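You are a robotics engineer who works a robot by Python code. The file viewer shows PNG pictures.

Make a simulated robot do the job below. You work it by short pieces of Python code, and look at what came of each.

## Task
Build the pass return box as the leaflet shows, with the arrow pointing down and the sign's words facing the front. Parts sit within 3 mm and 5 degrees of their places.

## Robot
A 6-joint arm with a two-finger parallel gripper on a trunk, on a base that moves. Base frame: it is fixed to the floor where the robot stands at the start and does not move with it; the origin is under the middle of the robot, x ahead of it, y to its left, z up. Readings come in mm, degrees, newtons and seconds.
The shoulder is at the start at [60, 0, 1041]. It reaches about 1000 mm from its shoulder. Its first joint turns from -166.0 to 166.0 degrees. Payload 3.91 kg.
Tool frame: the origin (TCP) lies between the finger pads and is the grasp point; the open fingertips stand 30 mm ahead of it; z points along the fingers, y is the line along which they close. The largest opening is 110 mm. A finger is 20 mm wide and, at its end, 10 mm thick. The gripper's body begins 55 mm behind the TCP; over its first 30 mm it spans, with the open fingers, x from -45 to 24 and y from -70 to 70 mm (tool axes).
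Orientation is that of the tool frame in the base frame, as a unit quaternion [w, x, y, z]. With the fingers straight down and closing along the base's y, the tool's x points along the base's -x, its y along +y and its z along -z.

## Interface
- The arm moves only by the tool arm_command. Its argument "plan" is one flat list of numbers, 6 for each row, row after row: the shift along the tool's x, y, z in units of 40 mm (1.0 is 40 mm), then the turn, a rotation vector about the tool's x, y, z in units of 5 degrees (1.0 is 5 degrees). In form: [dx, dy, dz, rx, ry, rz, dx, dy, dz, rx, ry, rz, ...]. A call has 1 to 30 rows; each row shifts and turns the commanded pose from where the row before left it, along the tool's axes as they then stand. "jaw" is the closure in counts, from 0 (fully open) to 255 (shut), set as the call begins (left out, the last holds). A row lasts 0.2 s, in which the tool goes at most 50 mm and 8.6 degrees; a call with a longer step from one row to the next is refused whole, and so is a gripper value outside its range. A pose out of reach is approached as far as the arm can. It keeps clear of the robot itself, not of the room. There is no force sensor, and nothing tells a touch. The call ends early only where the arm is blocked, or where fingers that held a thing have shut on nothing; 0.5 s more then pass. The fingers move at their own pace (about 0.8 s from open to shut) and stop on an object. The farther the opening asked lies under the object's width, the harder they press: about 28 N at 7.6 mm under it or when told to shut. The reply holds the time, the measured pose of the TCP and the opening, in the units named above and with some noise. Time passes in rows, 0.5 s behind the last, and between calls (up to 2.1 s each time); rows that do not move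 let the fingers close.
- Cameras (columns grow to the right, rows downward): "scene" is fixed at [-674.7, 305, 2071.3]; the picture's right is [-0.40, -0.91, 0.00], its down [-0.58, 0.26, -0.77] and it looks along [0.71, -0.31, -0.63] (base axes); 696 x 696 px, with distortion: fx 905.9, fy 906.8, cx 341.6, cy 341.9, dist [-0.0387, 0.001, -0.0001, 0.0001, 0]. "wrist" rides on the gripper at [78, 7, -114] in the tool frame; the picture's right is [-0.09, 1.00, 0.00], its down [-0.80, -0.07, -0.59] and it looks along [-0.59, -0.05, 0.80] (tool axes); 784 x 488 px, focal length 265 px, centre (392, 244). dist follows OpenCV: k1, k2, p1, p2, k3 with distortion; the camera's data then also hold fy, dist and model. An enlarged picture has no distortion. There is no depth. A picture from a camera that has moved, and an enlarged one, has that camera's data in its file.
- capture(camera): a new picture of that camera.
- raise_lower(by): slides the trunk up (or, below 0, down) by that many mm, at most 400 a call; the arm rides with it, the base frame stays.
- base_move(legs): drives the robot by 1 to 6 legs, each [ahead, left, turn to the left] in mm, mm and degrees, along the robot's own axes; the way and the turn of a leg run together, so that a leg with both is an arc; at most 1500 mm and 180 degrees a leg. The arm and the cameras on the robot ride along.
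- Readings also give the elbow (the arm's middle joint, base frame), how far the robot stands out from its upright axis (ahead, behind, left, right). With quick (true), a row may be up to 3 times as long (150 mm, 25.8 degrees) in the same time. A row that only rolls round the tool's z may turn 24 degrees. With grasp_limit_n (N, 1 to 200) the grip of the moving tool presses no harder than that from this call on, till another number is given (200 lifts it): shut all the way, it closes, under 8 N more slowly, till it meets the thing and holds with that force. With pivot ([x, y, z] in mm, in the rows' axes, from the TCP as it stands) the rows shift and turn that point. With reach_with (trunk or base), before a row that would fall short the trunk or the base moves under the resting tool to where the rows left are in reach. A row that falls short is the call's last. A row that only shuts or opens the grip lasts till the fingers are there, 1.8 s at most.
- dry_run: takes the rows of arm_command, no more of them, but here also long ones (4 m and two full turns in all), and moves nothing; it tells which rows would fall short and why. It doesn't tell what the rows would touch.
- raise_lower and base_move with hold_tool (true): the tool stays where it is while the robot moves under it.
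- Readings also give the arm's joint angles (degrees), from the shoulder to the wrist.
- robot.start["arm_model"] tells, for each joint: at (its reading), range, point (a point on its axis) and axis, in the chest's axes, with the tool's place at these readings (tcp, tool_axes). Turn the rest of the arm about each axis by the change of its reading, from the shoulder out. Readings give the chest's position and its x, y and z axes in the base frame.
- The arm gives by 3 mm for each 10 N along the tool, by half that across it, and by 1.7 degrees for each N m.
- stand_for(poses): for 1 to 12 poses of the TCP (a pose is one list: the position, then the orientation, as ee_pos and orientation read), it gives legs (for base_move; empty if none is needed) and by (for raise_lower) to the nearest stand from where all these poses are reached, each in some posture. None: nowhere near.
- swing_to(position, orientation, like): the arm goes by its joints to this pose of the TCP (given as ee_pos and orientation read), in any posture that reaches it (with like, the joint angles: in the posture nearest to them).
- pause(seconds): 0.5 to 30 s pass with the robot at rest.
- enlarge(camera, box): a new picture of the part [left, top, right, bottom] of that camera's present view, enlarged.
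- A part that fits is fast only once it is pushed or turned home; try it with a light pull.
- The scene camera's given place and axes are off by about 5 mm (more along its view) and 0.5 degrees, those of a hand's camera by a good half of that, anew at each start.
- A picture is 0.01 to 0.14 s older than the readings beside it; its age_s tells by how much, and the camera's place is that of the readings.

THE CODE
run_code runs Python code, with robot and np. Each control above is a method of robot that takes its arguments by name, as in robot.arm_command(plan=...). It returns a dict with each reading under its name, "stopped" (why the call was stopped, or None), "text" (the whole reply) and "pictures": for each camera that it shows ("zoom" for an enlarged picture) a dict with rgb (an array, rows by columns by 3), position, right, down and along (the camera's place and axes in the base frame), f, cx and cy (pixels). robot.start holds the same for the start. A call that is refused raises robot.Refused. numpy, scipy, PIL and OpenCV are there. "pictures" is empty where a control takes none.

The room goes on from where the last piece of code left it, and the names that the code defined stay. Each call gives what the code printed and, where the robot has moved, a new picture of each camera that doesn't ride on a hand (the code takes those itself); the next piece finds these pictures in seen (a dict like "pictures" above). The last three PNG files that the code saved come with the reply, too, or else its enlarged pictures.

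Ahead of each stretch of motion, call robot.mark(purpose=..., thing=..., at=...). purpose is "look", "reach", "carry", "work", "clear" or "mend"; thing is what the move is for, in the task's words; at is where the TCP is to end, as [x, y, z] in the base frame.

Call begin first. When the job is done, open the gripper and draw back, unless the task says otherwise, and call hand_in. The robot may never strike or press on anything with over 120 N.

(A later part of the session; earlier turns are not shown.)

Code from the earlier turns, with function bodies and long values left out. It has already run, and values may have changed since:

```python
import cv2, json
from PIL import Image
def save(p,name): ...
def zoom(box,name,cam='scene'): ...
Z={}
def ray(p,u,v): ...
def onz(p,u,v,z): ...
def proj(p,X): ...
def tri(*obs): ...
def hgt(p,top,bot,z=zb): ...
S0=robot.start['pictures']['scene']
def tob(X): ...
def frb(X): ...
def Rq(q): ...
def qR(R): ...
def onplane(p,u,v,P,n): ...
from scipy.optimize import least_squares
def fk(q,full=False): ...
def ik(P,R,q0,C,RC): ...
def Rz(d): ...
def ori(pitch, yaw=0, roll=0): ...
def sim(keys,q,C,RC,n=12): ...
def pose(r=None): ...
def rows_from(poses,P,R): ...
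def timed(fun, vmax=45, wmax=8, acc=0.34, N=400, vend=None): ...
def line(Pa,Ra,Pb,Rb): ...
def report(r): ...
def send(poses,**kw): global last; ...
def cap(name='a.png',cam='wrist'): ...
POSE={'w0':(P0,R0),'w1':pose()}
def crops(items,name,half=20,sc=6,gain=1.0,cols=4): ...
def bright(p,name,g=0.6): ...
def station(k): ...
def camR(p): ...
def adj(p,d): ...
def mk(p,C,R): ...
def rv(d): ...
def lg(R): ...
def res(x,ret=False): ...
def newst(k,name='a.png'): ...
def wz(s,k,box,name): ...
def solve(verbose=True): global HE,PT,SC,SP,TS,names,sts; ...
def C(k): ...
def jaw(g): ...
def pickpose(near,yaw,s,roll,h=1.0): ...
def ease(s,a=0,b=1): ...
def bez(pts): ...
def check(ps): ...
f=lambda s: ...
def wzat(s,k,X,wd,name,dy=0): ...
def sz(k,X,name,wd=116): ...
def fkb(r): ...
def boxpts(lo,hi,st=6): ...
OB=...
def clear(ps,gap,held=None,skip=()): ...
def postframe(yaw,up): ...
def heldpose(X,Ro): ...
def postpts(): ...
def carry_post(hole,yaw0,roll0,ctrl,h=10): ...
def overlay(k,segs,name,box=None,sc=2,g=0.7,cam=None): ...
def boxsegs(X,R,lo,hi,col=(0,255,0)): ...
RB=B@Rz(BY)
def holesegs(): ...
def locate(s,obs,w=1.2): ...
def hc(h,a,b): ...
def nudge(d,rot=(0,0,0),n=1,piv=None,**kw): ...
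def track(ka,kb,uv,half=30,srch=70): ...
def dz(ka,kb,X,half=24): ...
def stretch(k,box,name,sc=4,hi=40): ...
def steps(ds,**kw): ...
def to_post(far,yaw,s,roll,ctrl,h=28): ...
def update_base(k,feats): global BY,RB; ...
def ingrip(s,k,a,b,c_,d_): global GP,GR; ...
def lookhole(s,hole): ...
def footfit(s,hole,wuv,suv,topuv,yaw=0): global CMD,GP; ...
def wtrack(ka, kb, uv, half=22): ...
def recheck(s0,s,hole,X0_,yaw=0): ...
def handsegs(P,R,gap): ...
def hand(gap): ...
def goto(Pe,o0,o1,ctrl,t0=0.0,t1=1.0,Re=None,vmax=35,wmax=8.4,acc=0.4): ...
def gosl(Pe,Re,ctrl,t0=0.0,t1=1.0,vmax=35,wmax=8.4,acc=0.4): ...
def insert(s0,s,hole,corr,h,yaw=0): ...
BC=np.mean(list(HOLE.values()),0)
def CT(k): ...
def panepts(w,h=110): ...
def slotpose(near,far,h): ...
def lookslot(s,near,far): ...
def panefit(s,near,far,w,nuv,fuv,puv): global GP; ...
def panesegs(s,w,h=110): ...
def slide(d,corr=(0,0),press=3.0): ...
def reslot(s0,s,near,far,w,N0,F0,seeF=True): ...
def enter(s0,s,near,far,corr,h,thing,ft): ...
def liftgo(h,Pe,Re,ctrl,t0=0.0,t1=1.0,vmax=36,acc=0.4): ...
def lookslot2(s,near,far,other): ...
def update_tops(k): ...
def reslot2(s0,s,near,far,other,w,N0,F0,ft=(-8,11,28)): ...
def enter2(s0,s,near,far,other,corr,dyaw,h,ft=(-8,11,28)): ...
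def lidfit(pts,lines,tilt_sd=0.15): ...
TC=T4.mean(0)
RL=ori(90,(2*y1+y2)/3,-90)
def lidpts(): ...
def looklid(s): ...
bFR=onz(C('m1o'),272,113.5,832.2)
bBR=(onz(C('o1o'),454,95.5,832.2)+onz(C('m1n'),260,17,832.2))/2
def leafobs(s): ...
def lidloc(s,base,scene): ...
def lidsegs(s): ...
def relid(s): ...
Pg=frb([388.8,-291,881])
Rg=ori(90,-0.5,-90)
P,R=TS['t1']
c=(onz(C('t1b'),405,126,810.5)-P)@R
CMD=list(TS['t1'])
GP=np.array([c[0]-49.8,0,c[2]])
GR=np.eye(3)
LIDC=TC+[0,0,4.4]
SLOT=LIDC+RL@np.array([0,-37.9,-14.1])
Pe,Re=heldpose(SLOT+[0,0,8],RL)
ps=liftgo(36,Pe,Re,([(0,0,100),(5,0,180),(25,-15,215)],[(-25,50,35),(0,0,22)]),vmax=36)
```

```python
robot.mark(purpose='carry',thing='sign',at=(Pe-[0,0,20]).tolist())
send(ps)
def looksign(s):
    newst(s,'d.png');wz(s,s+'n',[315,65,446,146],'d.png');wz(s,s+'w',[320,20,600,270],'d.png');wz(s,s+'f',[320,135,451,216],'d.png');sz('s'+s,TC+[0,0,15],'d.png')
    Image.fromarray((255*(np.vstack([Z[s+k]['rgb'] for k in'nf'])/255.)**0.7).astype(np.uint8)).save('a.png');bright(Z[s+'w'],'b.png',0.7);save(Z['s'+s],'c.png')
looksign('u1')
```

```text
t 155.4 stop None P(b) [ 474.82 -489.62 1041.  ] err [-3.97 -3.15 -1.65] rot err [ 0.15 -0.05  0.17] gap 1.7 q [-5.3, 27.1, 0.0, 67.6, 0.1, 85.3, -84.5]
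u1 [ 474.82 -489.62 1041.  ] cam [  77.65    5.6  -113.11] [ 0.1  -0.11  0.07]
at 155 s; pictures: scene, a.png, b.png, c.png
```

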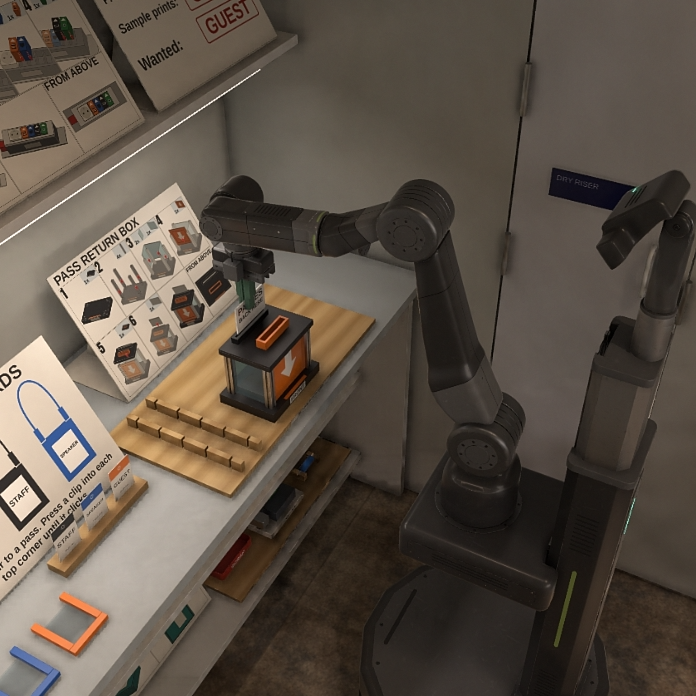

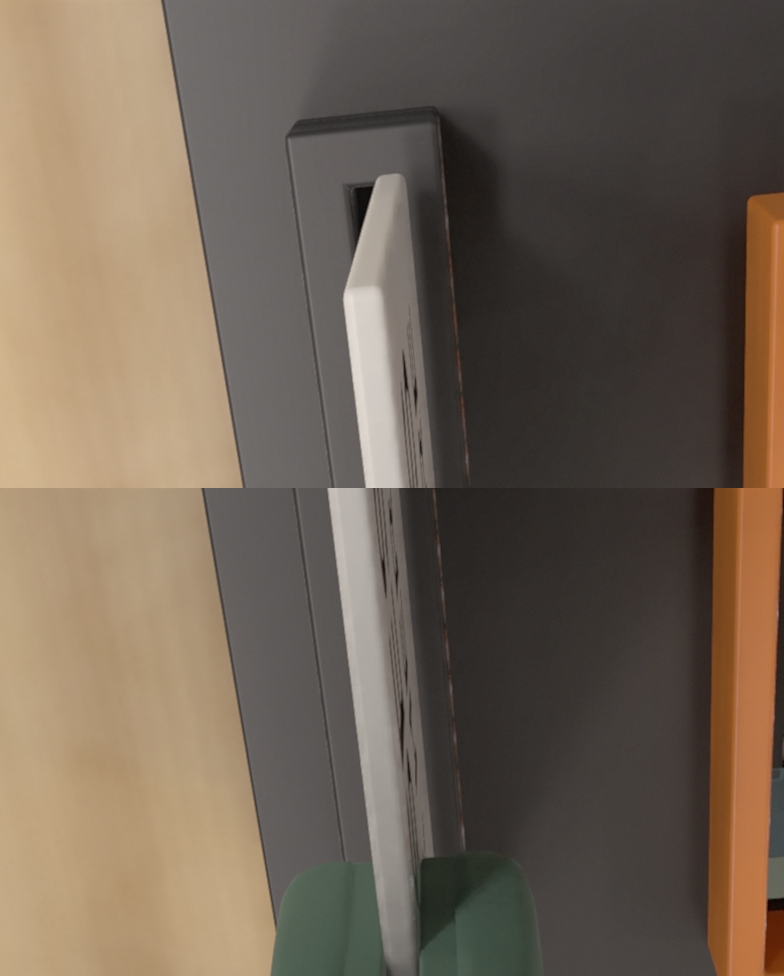

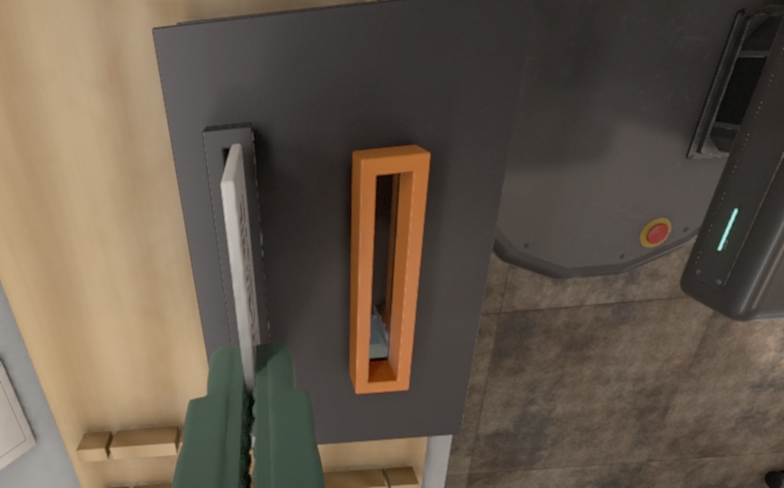

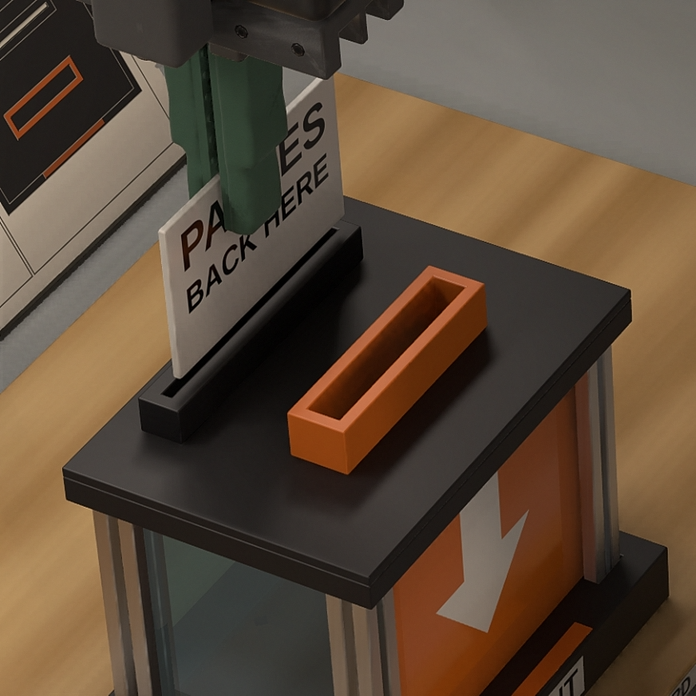

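```python
O6,R6=np.array([0.31,-15,32.88]),rv(np.array([-0.12,0,-0.2]))
HP=[(onplane(CT('r6s'),*uv,O6+R6@[0,0,-14.1],R6[:,2])-O6)@R6 for uv in[(221,135),(416,116),(310,194),(370,188)]];print(HP)
def signfit(s,pts,lines,puv,sc_pts):
    cs=C('s'+s);P0_,R0_=POSE[s]
    c=onplane(CT(s+'n'),*puv,GP,GR[:,2]);G=c-[49.75,0,0]
    def f(x):
        O=x[:3];R=rv(x[3:6]);r=[]
        for k,X,uv in pts:r+=list((proj(CT(s+k),O+R@np.array(X,float))-uv)/(1.5 if k!='w' else 0.8))
        for k,y,z,uv in lines:
            a,b=[proj(CT(s+k),O+R@np.array([t,y,z])) for t in(50,0)];n=np.array([b[1]-a[1],a[0]-b[0]]);r.append((np.array(uv)-a)@n/np.linalg.norm(n)/1.5)
        # scene: sign corners against lid corners, with a free common shift
        for kind,X,uv in sc_pts:
            Xl=np.array(X,float) if kind=='l' else (G+np.array(X)-O)@R
            r+=list((proj(cs,LIDC+RL@Xl)+x[6:8]-uv)/1.0)
        return np.r_[r,(x[3:6]-lg(R0_.T@RL))/[0.15,0.15,0.3]]
    q=least_squares(f,[9,38,92,0,0,0,0,0]);O,R=q.x[:3],rv(q.x[3:6])
    o=tob(RL@((G-O)@R-np.array([0,(HP[2][1]+HP[3][1])/2,-14.1])));e=tob(RL@lg(R.T))
    print('res',q.fun,q.x[6:],'\ncorner',c,'offset',o,'rot',e);return o,e
spts=[('w',(83,-58,0.5),(152.5,29)),('w',(44,4,-18),(361,157)),('w',(44,26,-18),(431,151.5)),('w',(-44,4,-18),(355,394)),('w',(-44,26,-18),(409,390)),('n',HP[0],(285,137)),('n',HP[1],(436,122)),('n',HP[2],(342,184))]
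slines=[('n',HP[0][1],-14.1,(332,487)),('f',HP[0][1],-14.1,(344,373)),('n',-58,0.5,(161,0)),('n',-58,0.5,(242,487)),('f',-58,0.5,(275,435))]
ssc=[('l',(-83,58,0),(368.5,578)),('l',(83,58,0),(631,291)),('l',(-83,-58,0),(61.5,465)),('l',(-44,26,-18),(344,430.5)),('l',(44,4,-18),(430,265)),('s',(-49.75,0,0),(177,377)),('s',(-49.75,0,-60),(162,231))]
o,e=signfit('u1',spts,slines,(391,173),ssc)
```

```text
[array([ 55.7 , -45.11, -14.1 ]), array([ 55.67, -29.75, -14.1 ]), array([ 50.88, -39.95, -14.1 ]), array([ 50.89, -35.11, -14.1 ])]
res [-1.6  -0.53 -0.95  2.43 -0.76  0.28  0.39  0.78 -0.6   0.49  1.03 -0.71 -0.56 -1.16  0.43 -0.15 -1.5  -1.21  0.7  -0.29  0.19 -1.26 -1.26 -0.34 -1.21  0.9
  1.21 -0.12  2.22 -0.42 -0.83  0.8   0.79  0.45 -0.93 -0.04 -0.59 -1.61] [-1.55 -0.3 ] 
corner [58.01 -0.09 71.55] offset [-2.75 -2.27  5.8 ] rot [ 0.06 -0.06 -0.32]
at 155 s; pictures: none, as the robot has not moved
```

```python
GP=np.array([58.0-49.75,-0.09,71.55])
nudge((2.55,2.1,-4.0),(0,0,0.27),n=2,piv=GP)
looksign('u2')
```

```text
t 156.3 stop None P(b) [ 480.06 -486.48 1036.8 ] err [-1.24 -2.11 -1.85] rot err [ 0.15 -0.05 -0.1 ] gap 1.7 q [-5.7, 27.5, 0.0, 67.6, 0.1, 84.8, -84.2]
u2 [ 480.06 -486.48 1036.8 ] cam [  76.62    7.45 -112.11] [ 0.1  -0.09  0.07]
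at 156 s; pictures: scene, a.png, b.png, c.png
```

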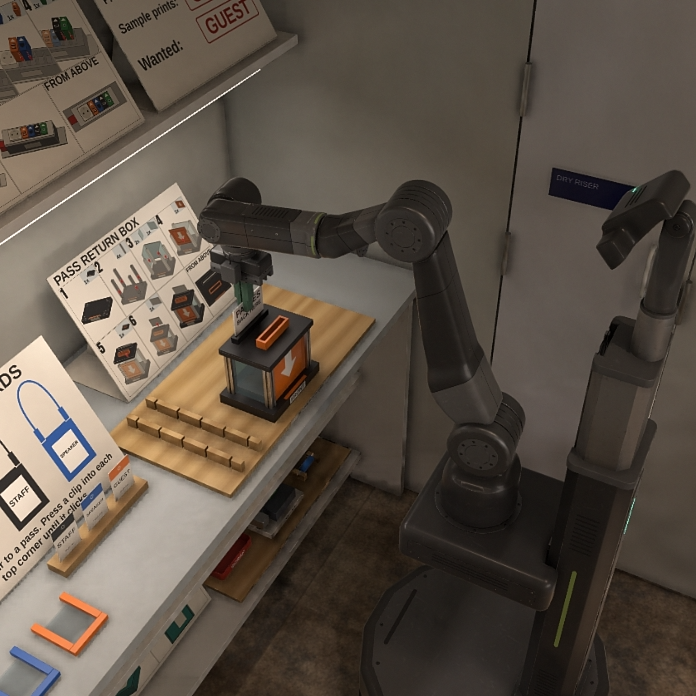

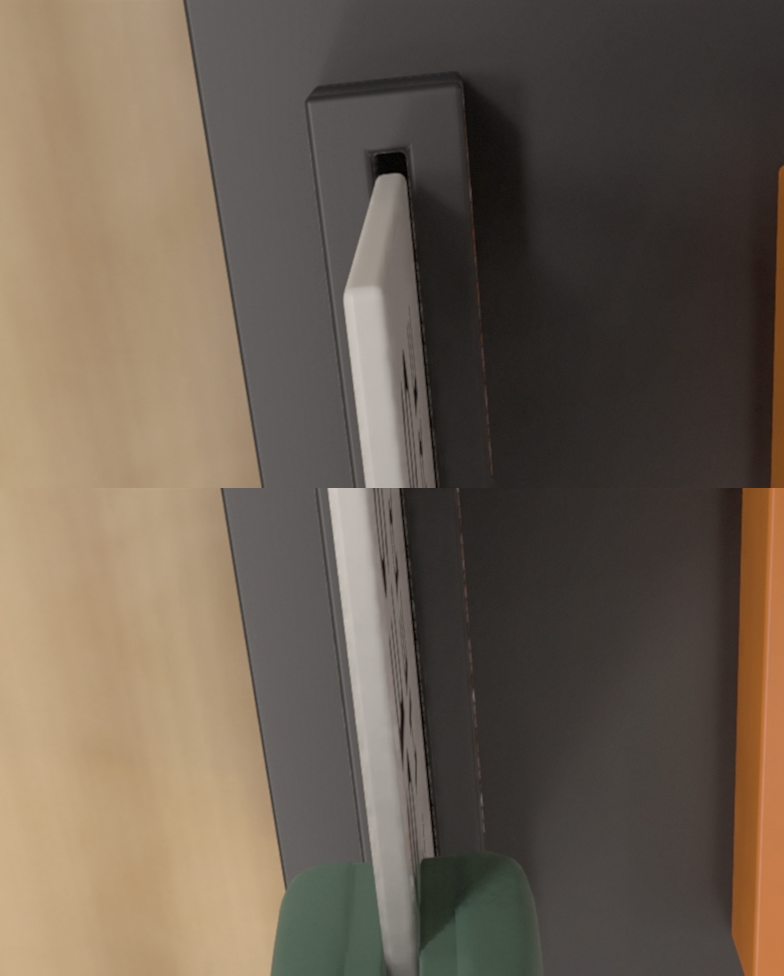

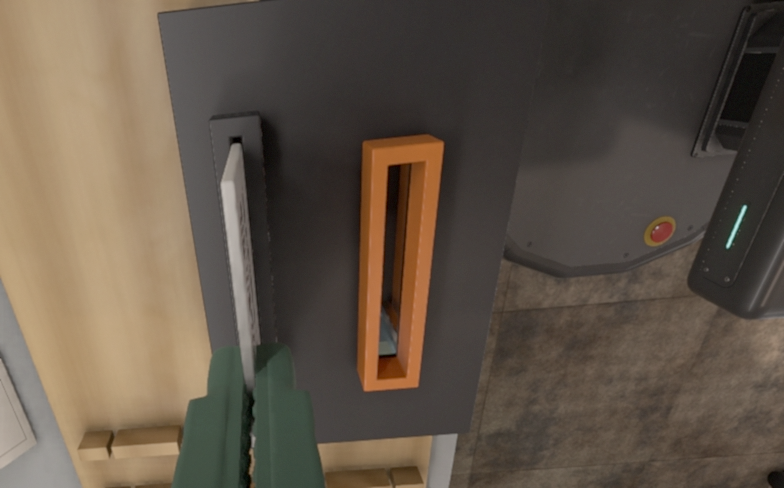

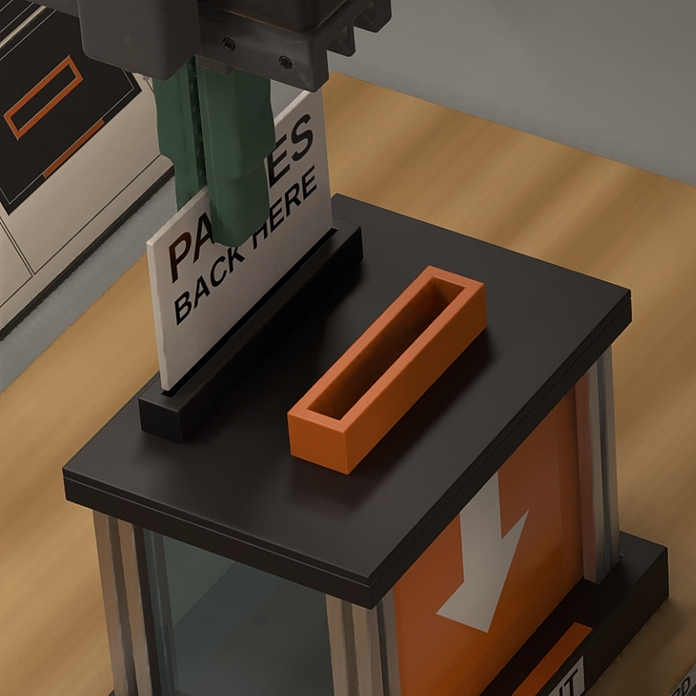

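```python
spts2=[('w',(83,-58,0.5),(156.5,13)),('w',(44,4,-18),(371.5,147)),('w',(44,26,-18),(444,141.5)),('w',(-44,4,-18),(364,391)),('w',(-44,26,-18),(419,387)),('n',HP[0],(305,101)),('n',HP[1],(461,86)),('n',HP[2],(365,150)),('n',HP[3],(411,145.5))]
slines2=[('n',HP[0][1],-14.1,(356,487)),('f',HP[0][1],-14.1,(364,373)),('n',-58,0.5,(183,0)),('n',-58,0.5,(261,487)),('f',-58,0.5,(285,400))]
ssc2=ssc[:5]+[('s',(-49.75,0,0),(165.5,390)),('s',(-49.75,0,-60),(150,243.5))]
o,e=signfit('u2',spts2,slines2,(391,173),ssc2)
bright(dict(rgb=cv2.resize(Z['su2']['rgb'][350:440,125:215],None,fx=8,fy=8,interpolation=cv2.INTER_CUBIC)),'a.png',0.55)
bright(dict(rgb=cv2.resize(Z['su2']['rgb'][190:280,285:375],None,fx=8,fy=8,interpolation=cv2.INTER_CUBIC)),'b.png',0.55)
```

```text
res [-0.32  0.35  0.31  1.61  0.24 -0.91 -0.2   1.45 -0.82  1.01  1.13 -0.46 -0.54 -1.36 -0.51  0.15  0.49 -0.32 -0.1  -0.82  0.83  0.05  0.   -1.17 -1.04 -0.26
 -0.98  0.98  1.43 -0.04  2.45 -0.34 -0.61  0.49 -0.17  0.33 -1.08  0.19 -0.48 -1.59] [-1.46 -0.08] 
corner [58.01 -0.09 71.55] offset [0.15 0.89 2.09] rot [ 0.08 -0.02 -0.31]
at 156 s; pictures: a.png, b.png
```

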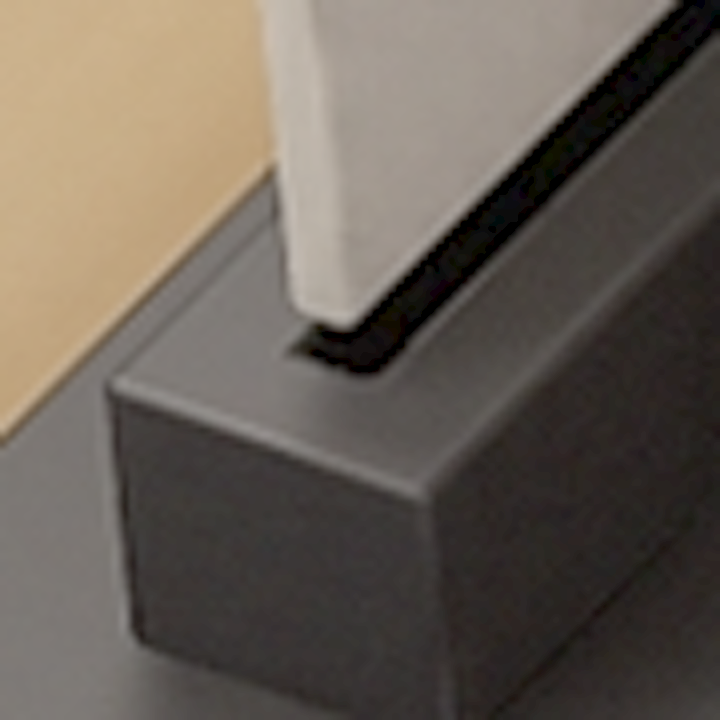

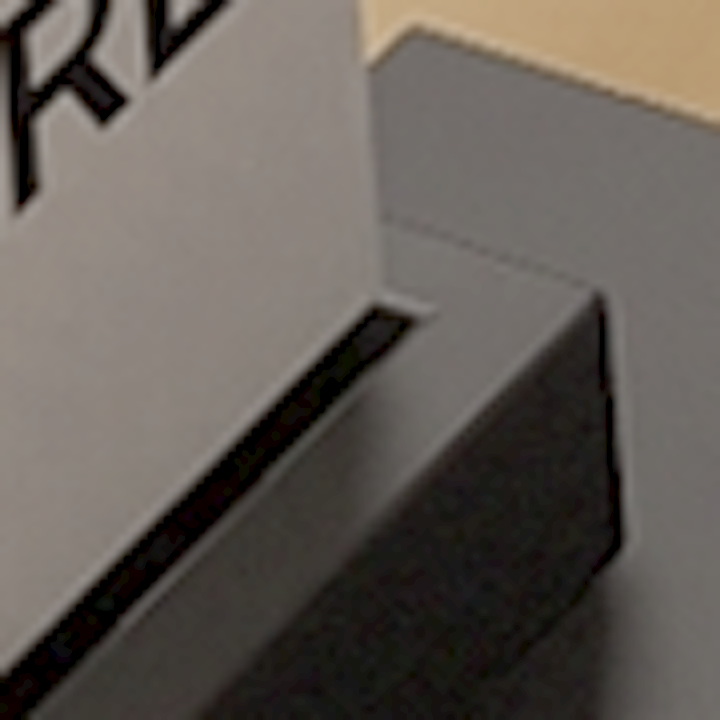

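```python
P,R=CMD;c=P+R@GP;Q=Rz(0.25);P1=c+Q@(P-c)+frb([-0.1,-0.8,-0.7])
send([(P1,Q@R),(P1-[0,0,5.0],Q@R)])
looksign('u3')
Xs=SLOT+frb([-1.5,35,35]);o=dz('su2','su3',Xs,22);dz('su2','su3',LIDC+RL@[-44,15,-18],24)
if o[1]<-4.3:
    robot.mark(purpose='work',thing='sign',at=(CMD[0]-[0,0,10]).tolist())
    steps([(0,0,-5),(0,0,-5),(0,0,-4.5)])
    looksign('u4');o=dz('su2','su4',Xs,22);dz('su2','su4',LIDC+RL@[-44,15,-18],24);dz('su2','su4',LIDC+RL@[-83,58,5],24)
```

```text
t 157.1 stop None P(b) [ 479.41 -486.99 1031.8 ] err [-1.75 -1.82 -1.15] rot err [0.1  0.05 0.06] gap 1.7 q [-5.6, 27.8, 0.0, 68.0, 0.1, 84.3, -84.8]
u3 [ 479.41 -486.99 1031.8 ] cam [  77.41    6.25 -113.83] [ 0.02 -0.12 -0.09]
  moved side -0.02 z -4.63 (match 0.97)
  moved side 0.18 z 0.18 (match 0.98)
t 158.0 stop None P(b) [ 480.47 -486.93 1020.  ] err [-0.69 -1.76  1.55] rot err [0.1  0.05 0.06] gap 1.7 q [-5.6, 28.4, 0.0, 69.0, 0.0, 82.6, -84.7]
u4 [ 480.47 -486.93 1020.  ] cam [  77.08    6.51 -113.83] [ 0.13 -0.1   0.05]
  moved side 0.80 z -15.16 (match 0.95)
  moved side 1.06 z 0.53 (match 0.99)
  moved side 0.62 z 0.56 (match 0.97)
at 158 s; pictures: scene, a.png, b.png, c.png
```

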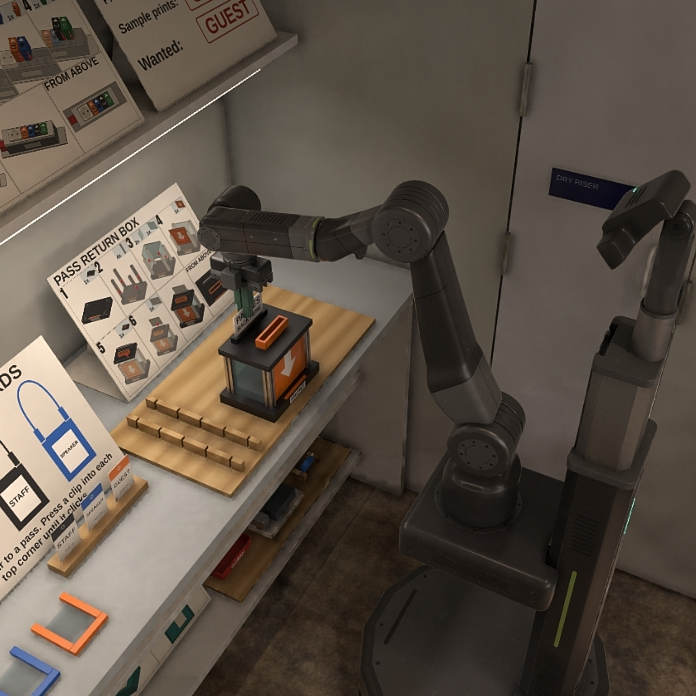

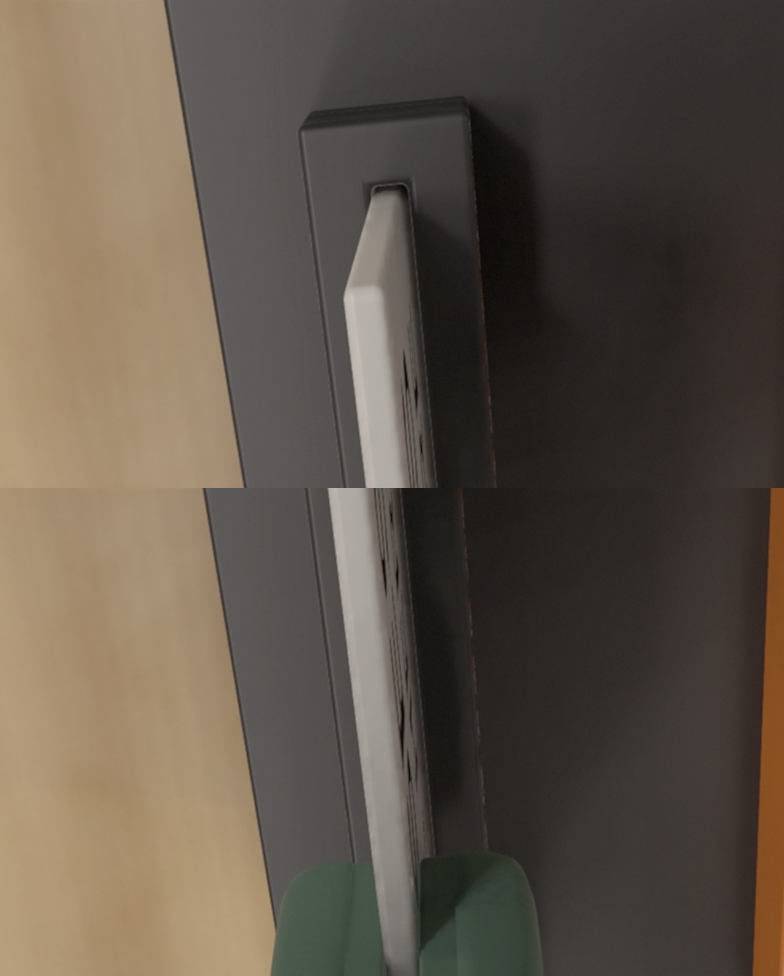

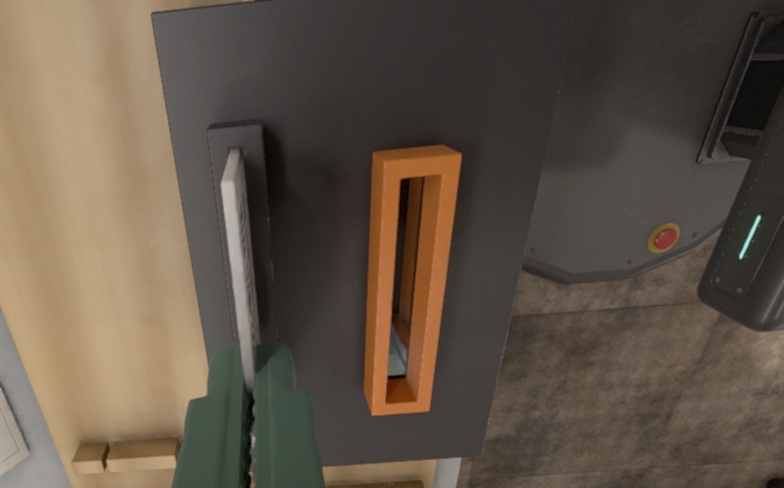

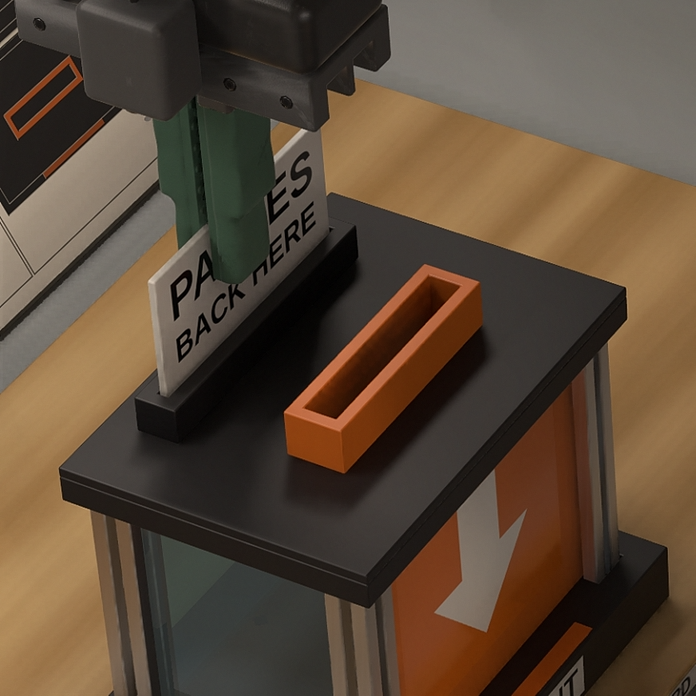

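```python
steps([(-0.9,0,-2.0)])
looksign('u5');dz('su2','su5',Xs,22);dz('su2','su5',LIDC+RL@[-44,15,-18],24)
Pe=frb([340,-500,1120])
robot.mark(purpose='clear',thing='sign',at=Pe.tolist())
steps([(0,0,5),(0,0,0)],jaw=jaw(40))
OB['sign']=((476,-547,950),(481,-445,1010))
ps=gosl(Pe,CMD[1],([(0,0,60),(-10,0,85)],[]),vmax=38);clear(ps,40)
send(ps,jaw=0)
sz('fin',TC+[0,0,15],'a.png');sz('fin2',BC+[0,0,45],'b.png')
dz('su2','fin',Xs,22)
for X in[(-44,15,-18),(-83,58,5),(83,58,5),(-83,-58,5)]:dz('su2','fin',LIDC+RL@np.array(X,float),24)
newst('v1','d.png');wzat('v1','v1a',TC-[0,0,20],330,'c.png');save(Z['fin'],'a.png');save(Z['fin2'],'b.png')
```

```text
t 158.4 stop None P(b) [ 480.25 -486.89 1021.2 ] err [-0.01 -1.72  4.75] rot err [ 0.15 -0.05  0.06] gap 1.7 q [-5.6, 28.1, 0.0, 69.4, 0.0, 82.3, -84.7]
u5 [ 480.25 -486.89 1021.2 ] cam [  76.97    7.3  -113.41] [ 0.12 -0.11 -0.12]
  moved side -0.26 z -15.63 (match 0.94)
  moved side 0.10 z -0.03 (match 0.99)
t 159.4 stop None P(b) [ 480.31 -486.81 1021.6 ] err [ 0.05 -1.64  0.15] rot err [0.   0.   0.06] gap 39.9 q [-5.6, 28.0, 0.0, 69.4, 0.0, 82.4, -84.7]
{('hand', 'sign'): (15.8, 0)}
t 161.7 stop None P(b) [ 335.2  -501.35 1119.3 ] err [-4.8  -1.35 -0.7 ] rot err [0.05 0.15 0.06] gap 110.0 q [-5.3, 7.3, 0.0, 79.2, 0.0, 93.5, -85.0]
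  moved side -0.43 z -15.55 (match 0.96)
  moved side 0.11 z -0.01 (match 0.99)
  moved side 0.05 z -0.05 (match 0.98)
  moved side 0.17 z 0.04 (match 0.99)
  moved side 0.13 z -0.10 (match 0.99)
v1 [ 335.2  -501.35 1119.3 ] cam [  77.5     5.32 -114.06] [ 0.07 -0.29 -0.17]
at 162 s; pictures: scene, c.png, a.png, b.png
```

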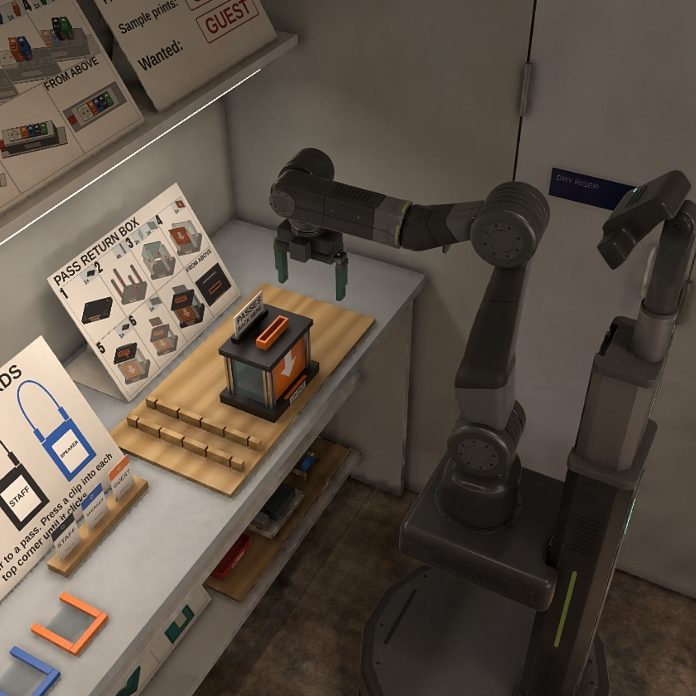

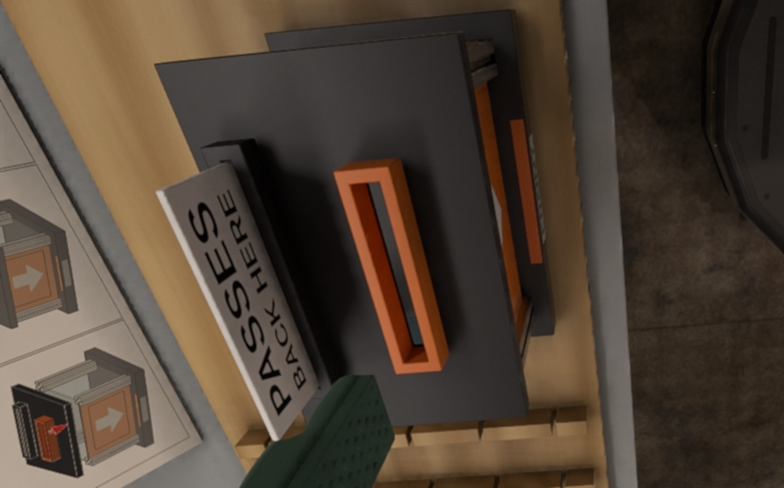

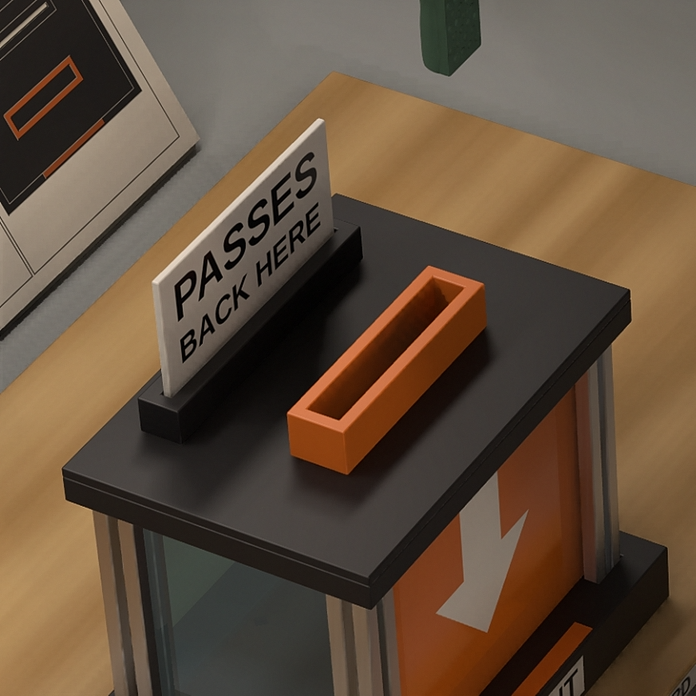

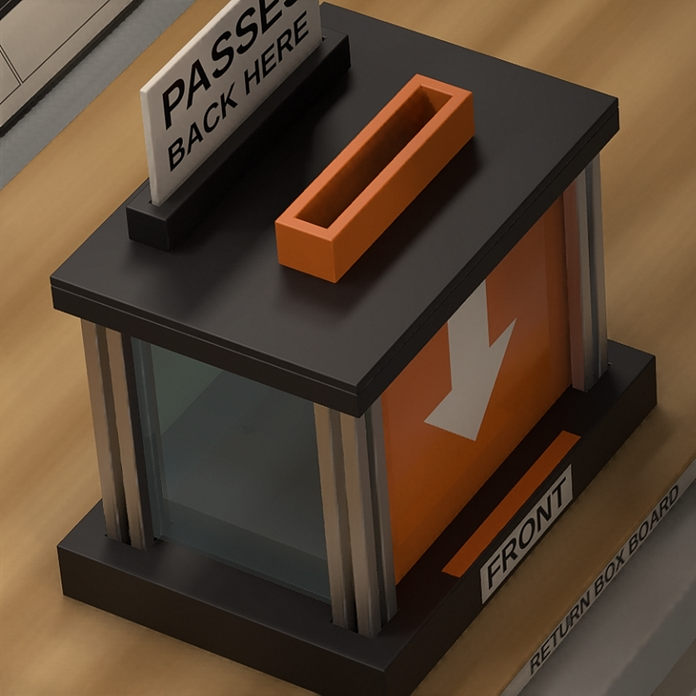

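```python
locate('v1',[('v1a',bFR,512,10),('v1a',bBR,263.5,33),('v1a',PT['sBR'],510,121),('v1a',PT['sBL'],530,264)],w=1.2)
for n,a,b in [('lid FR',(630.5,291),(459,34)),('lid BR',(335.5,193),(154.5,64)),('lid FL',(368.5,578),(526,417)),('sign R',(322,119),(159,190)),('sign L',(155.5,281),(277,440))]:
    X,e=tri((C('fin'),*a),(C('v1a'),*b));print(n,(X-BC)@RB,e)
S1=robot.capture(camera='scene')['pictures']['scene']
a,b=[cv2.GaussianBlur(s['rgb'].astype(np.float32).mean(2),(0,0),1) for s in(S0,S1)]
Image.fromarray((abs(a-b*np.median(a/b))*4).clip(0,255).astype(np.uint8)).save('a.png')
```

```text
res [-2.04 -0.2   0.97  0.15 -0.6  -0.75  0.49 -0.4 ] true-ee [ 2.15 -0.75 -0.35] true-cmd [-2.65 -2.1  -1.05] [-0.13 -0.06  0.08]
lid FR [-57.83 -82.83 115.89] [0.23, 0.23]
lid BR [ 58.68 -82.24 116.1 ] [0.46, 0.46]
lid FL [-58.2   82.78 115.59] [0.19, 0.19]
sign R [ 38.57 -49.21 175.79] [0.36, 0.36]
sign L [ 37.62  50.03 176.05] [0.82, 0.82]
at 162 s; pictures: a.png
```

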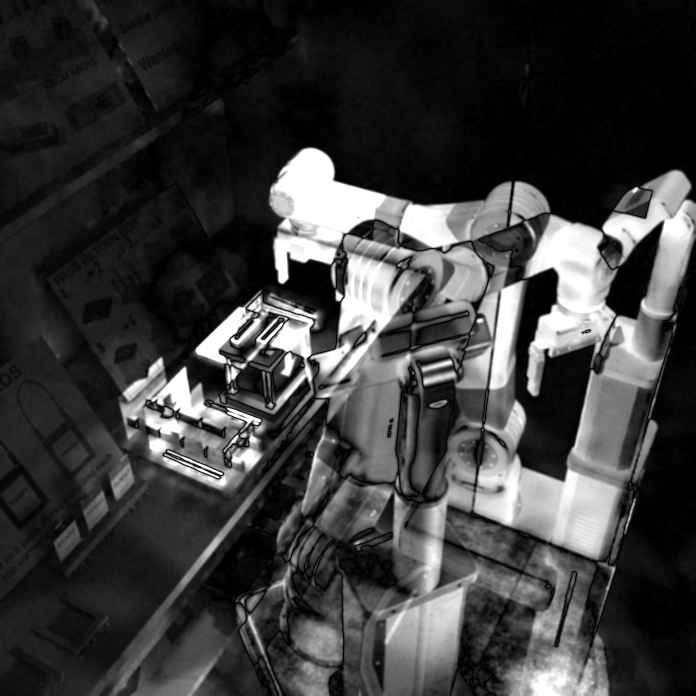

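Request:
hand_in()

```text
Handed in.
```

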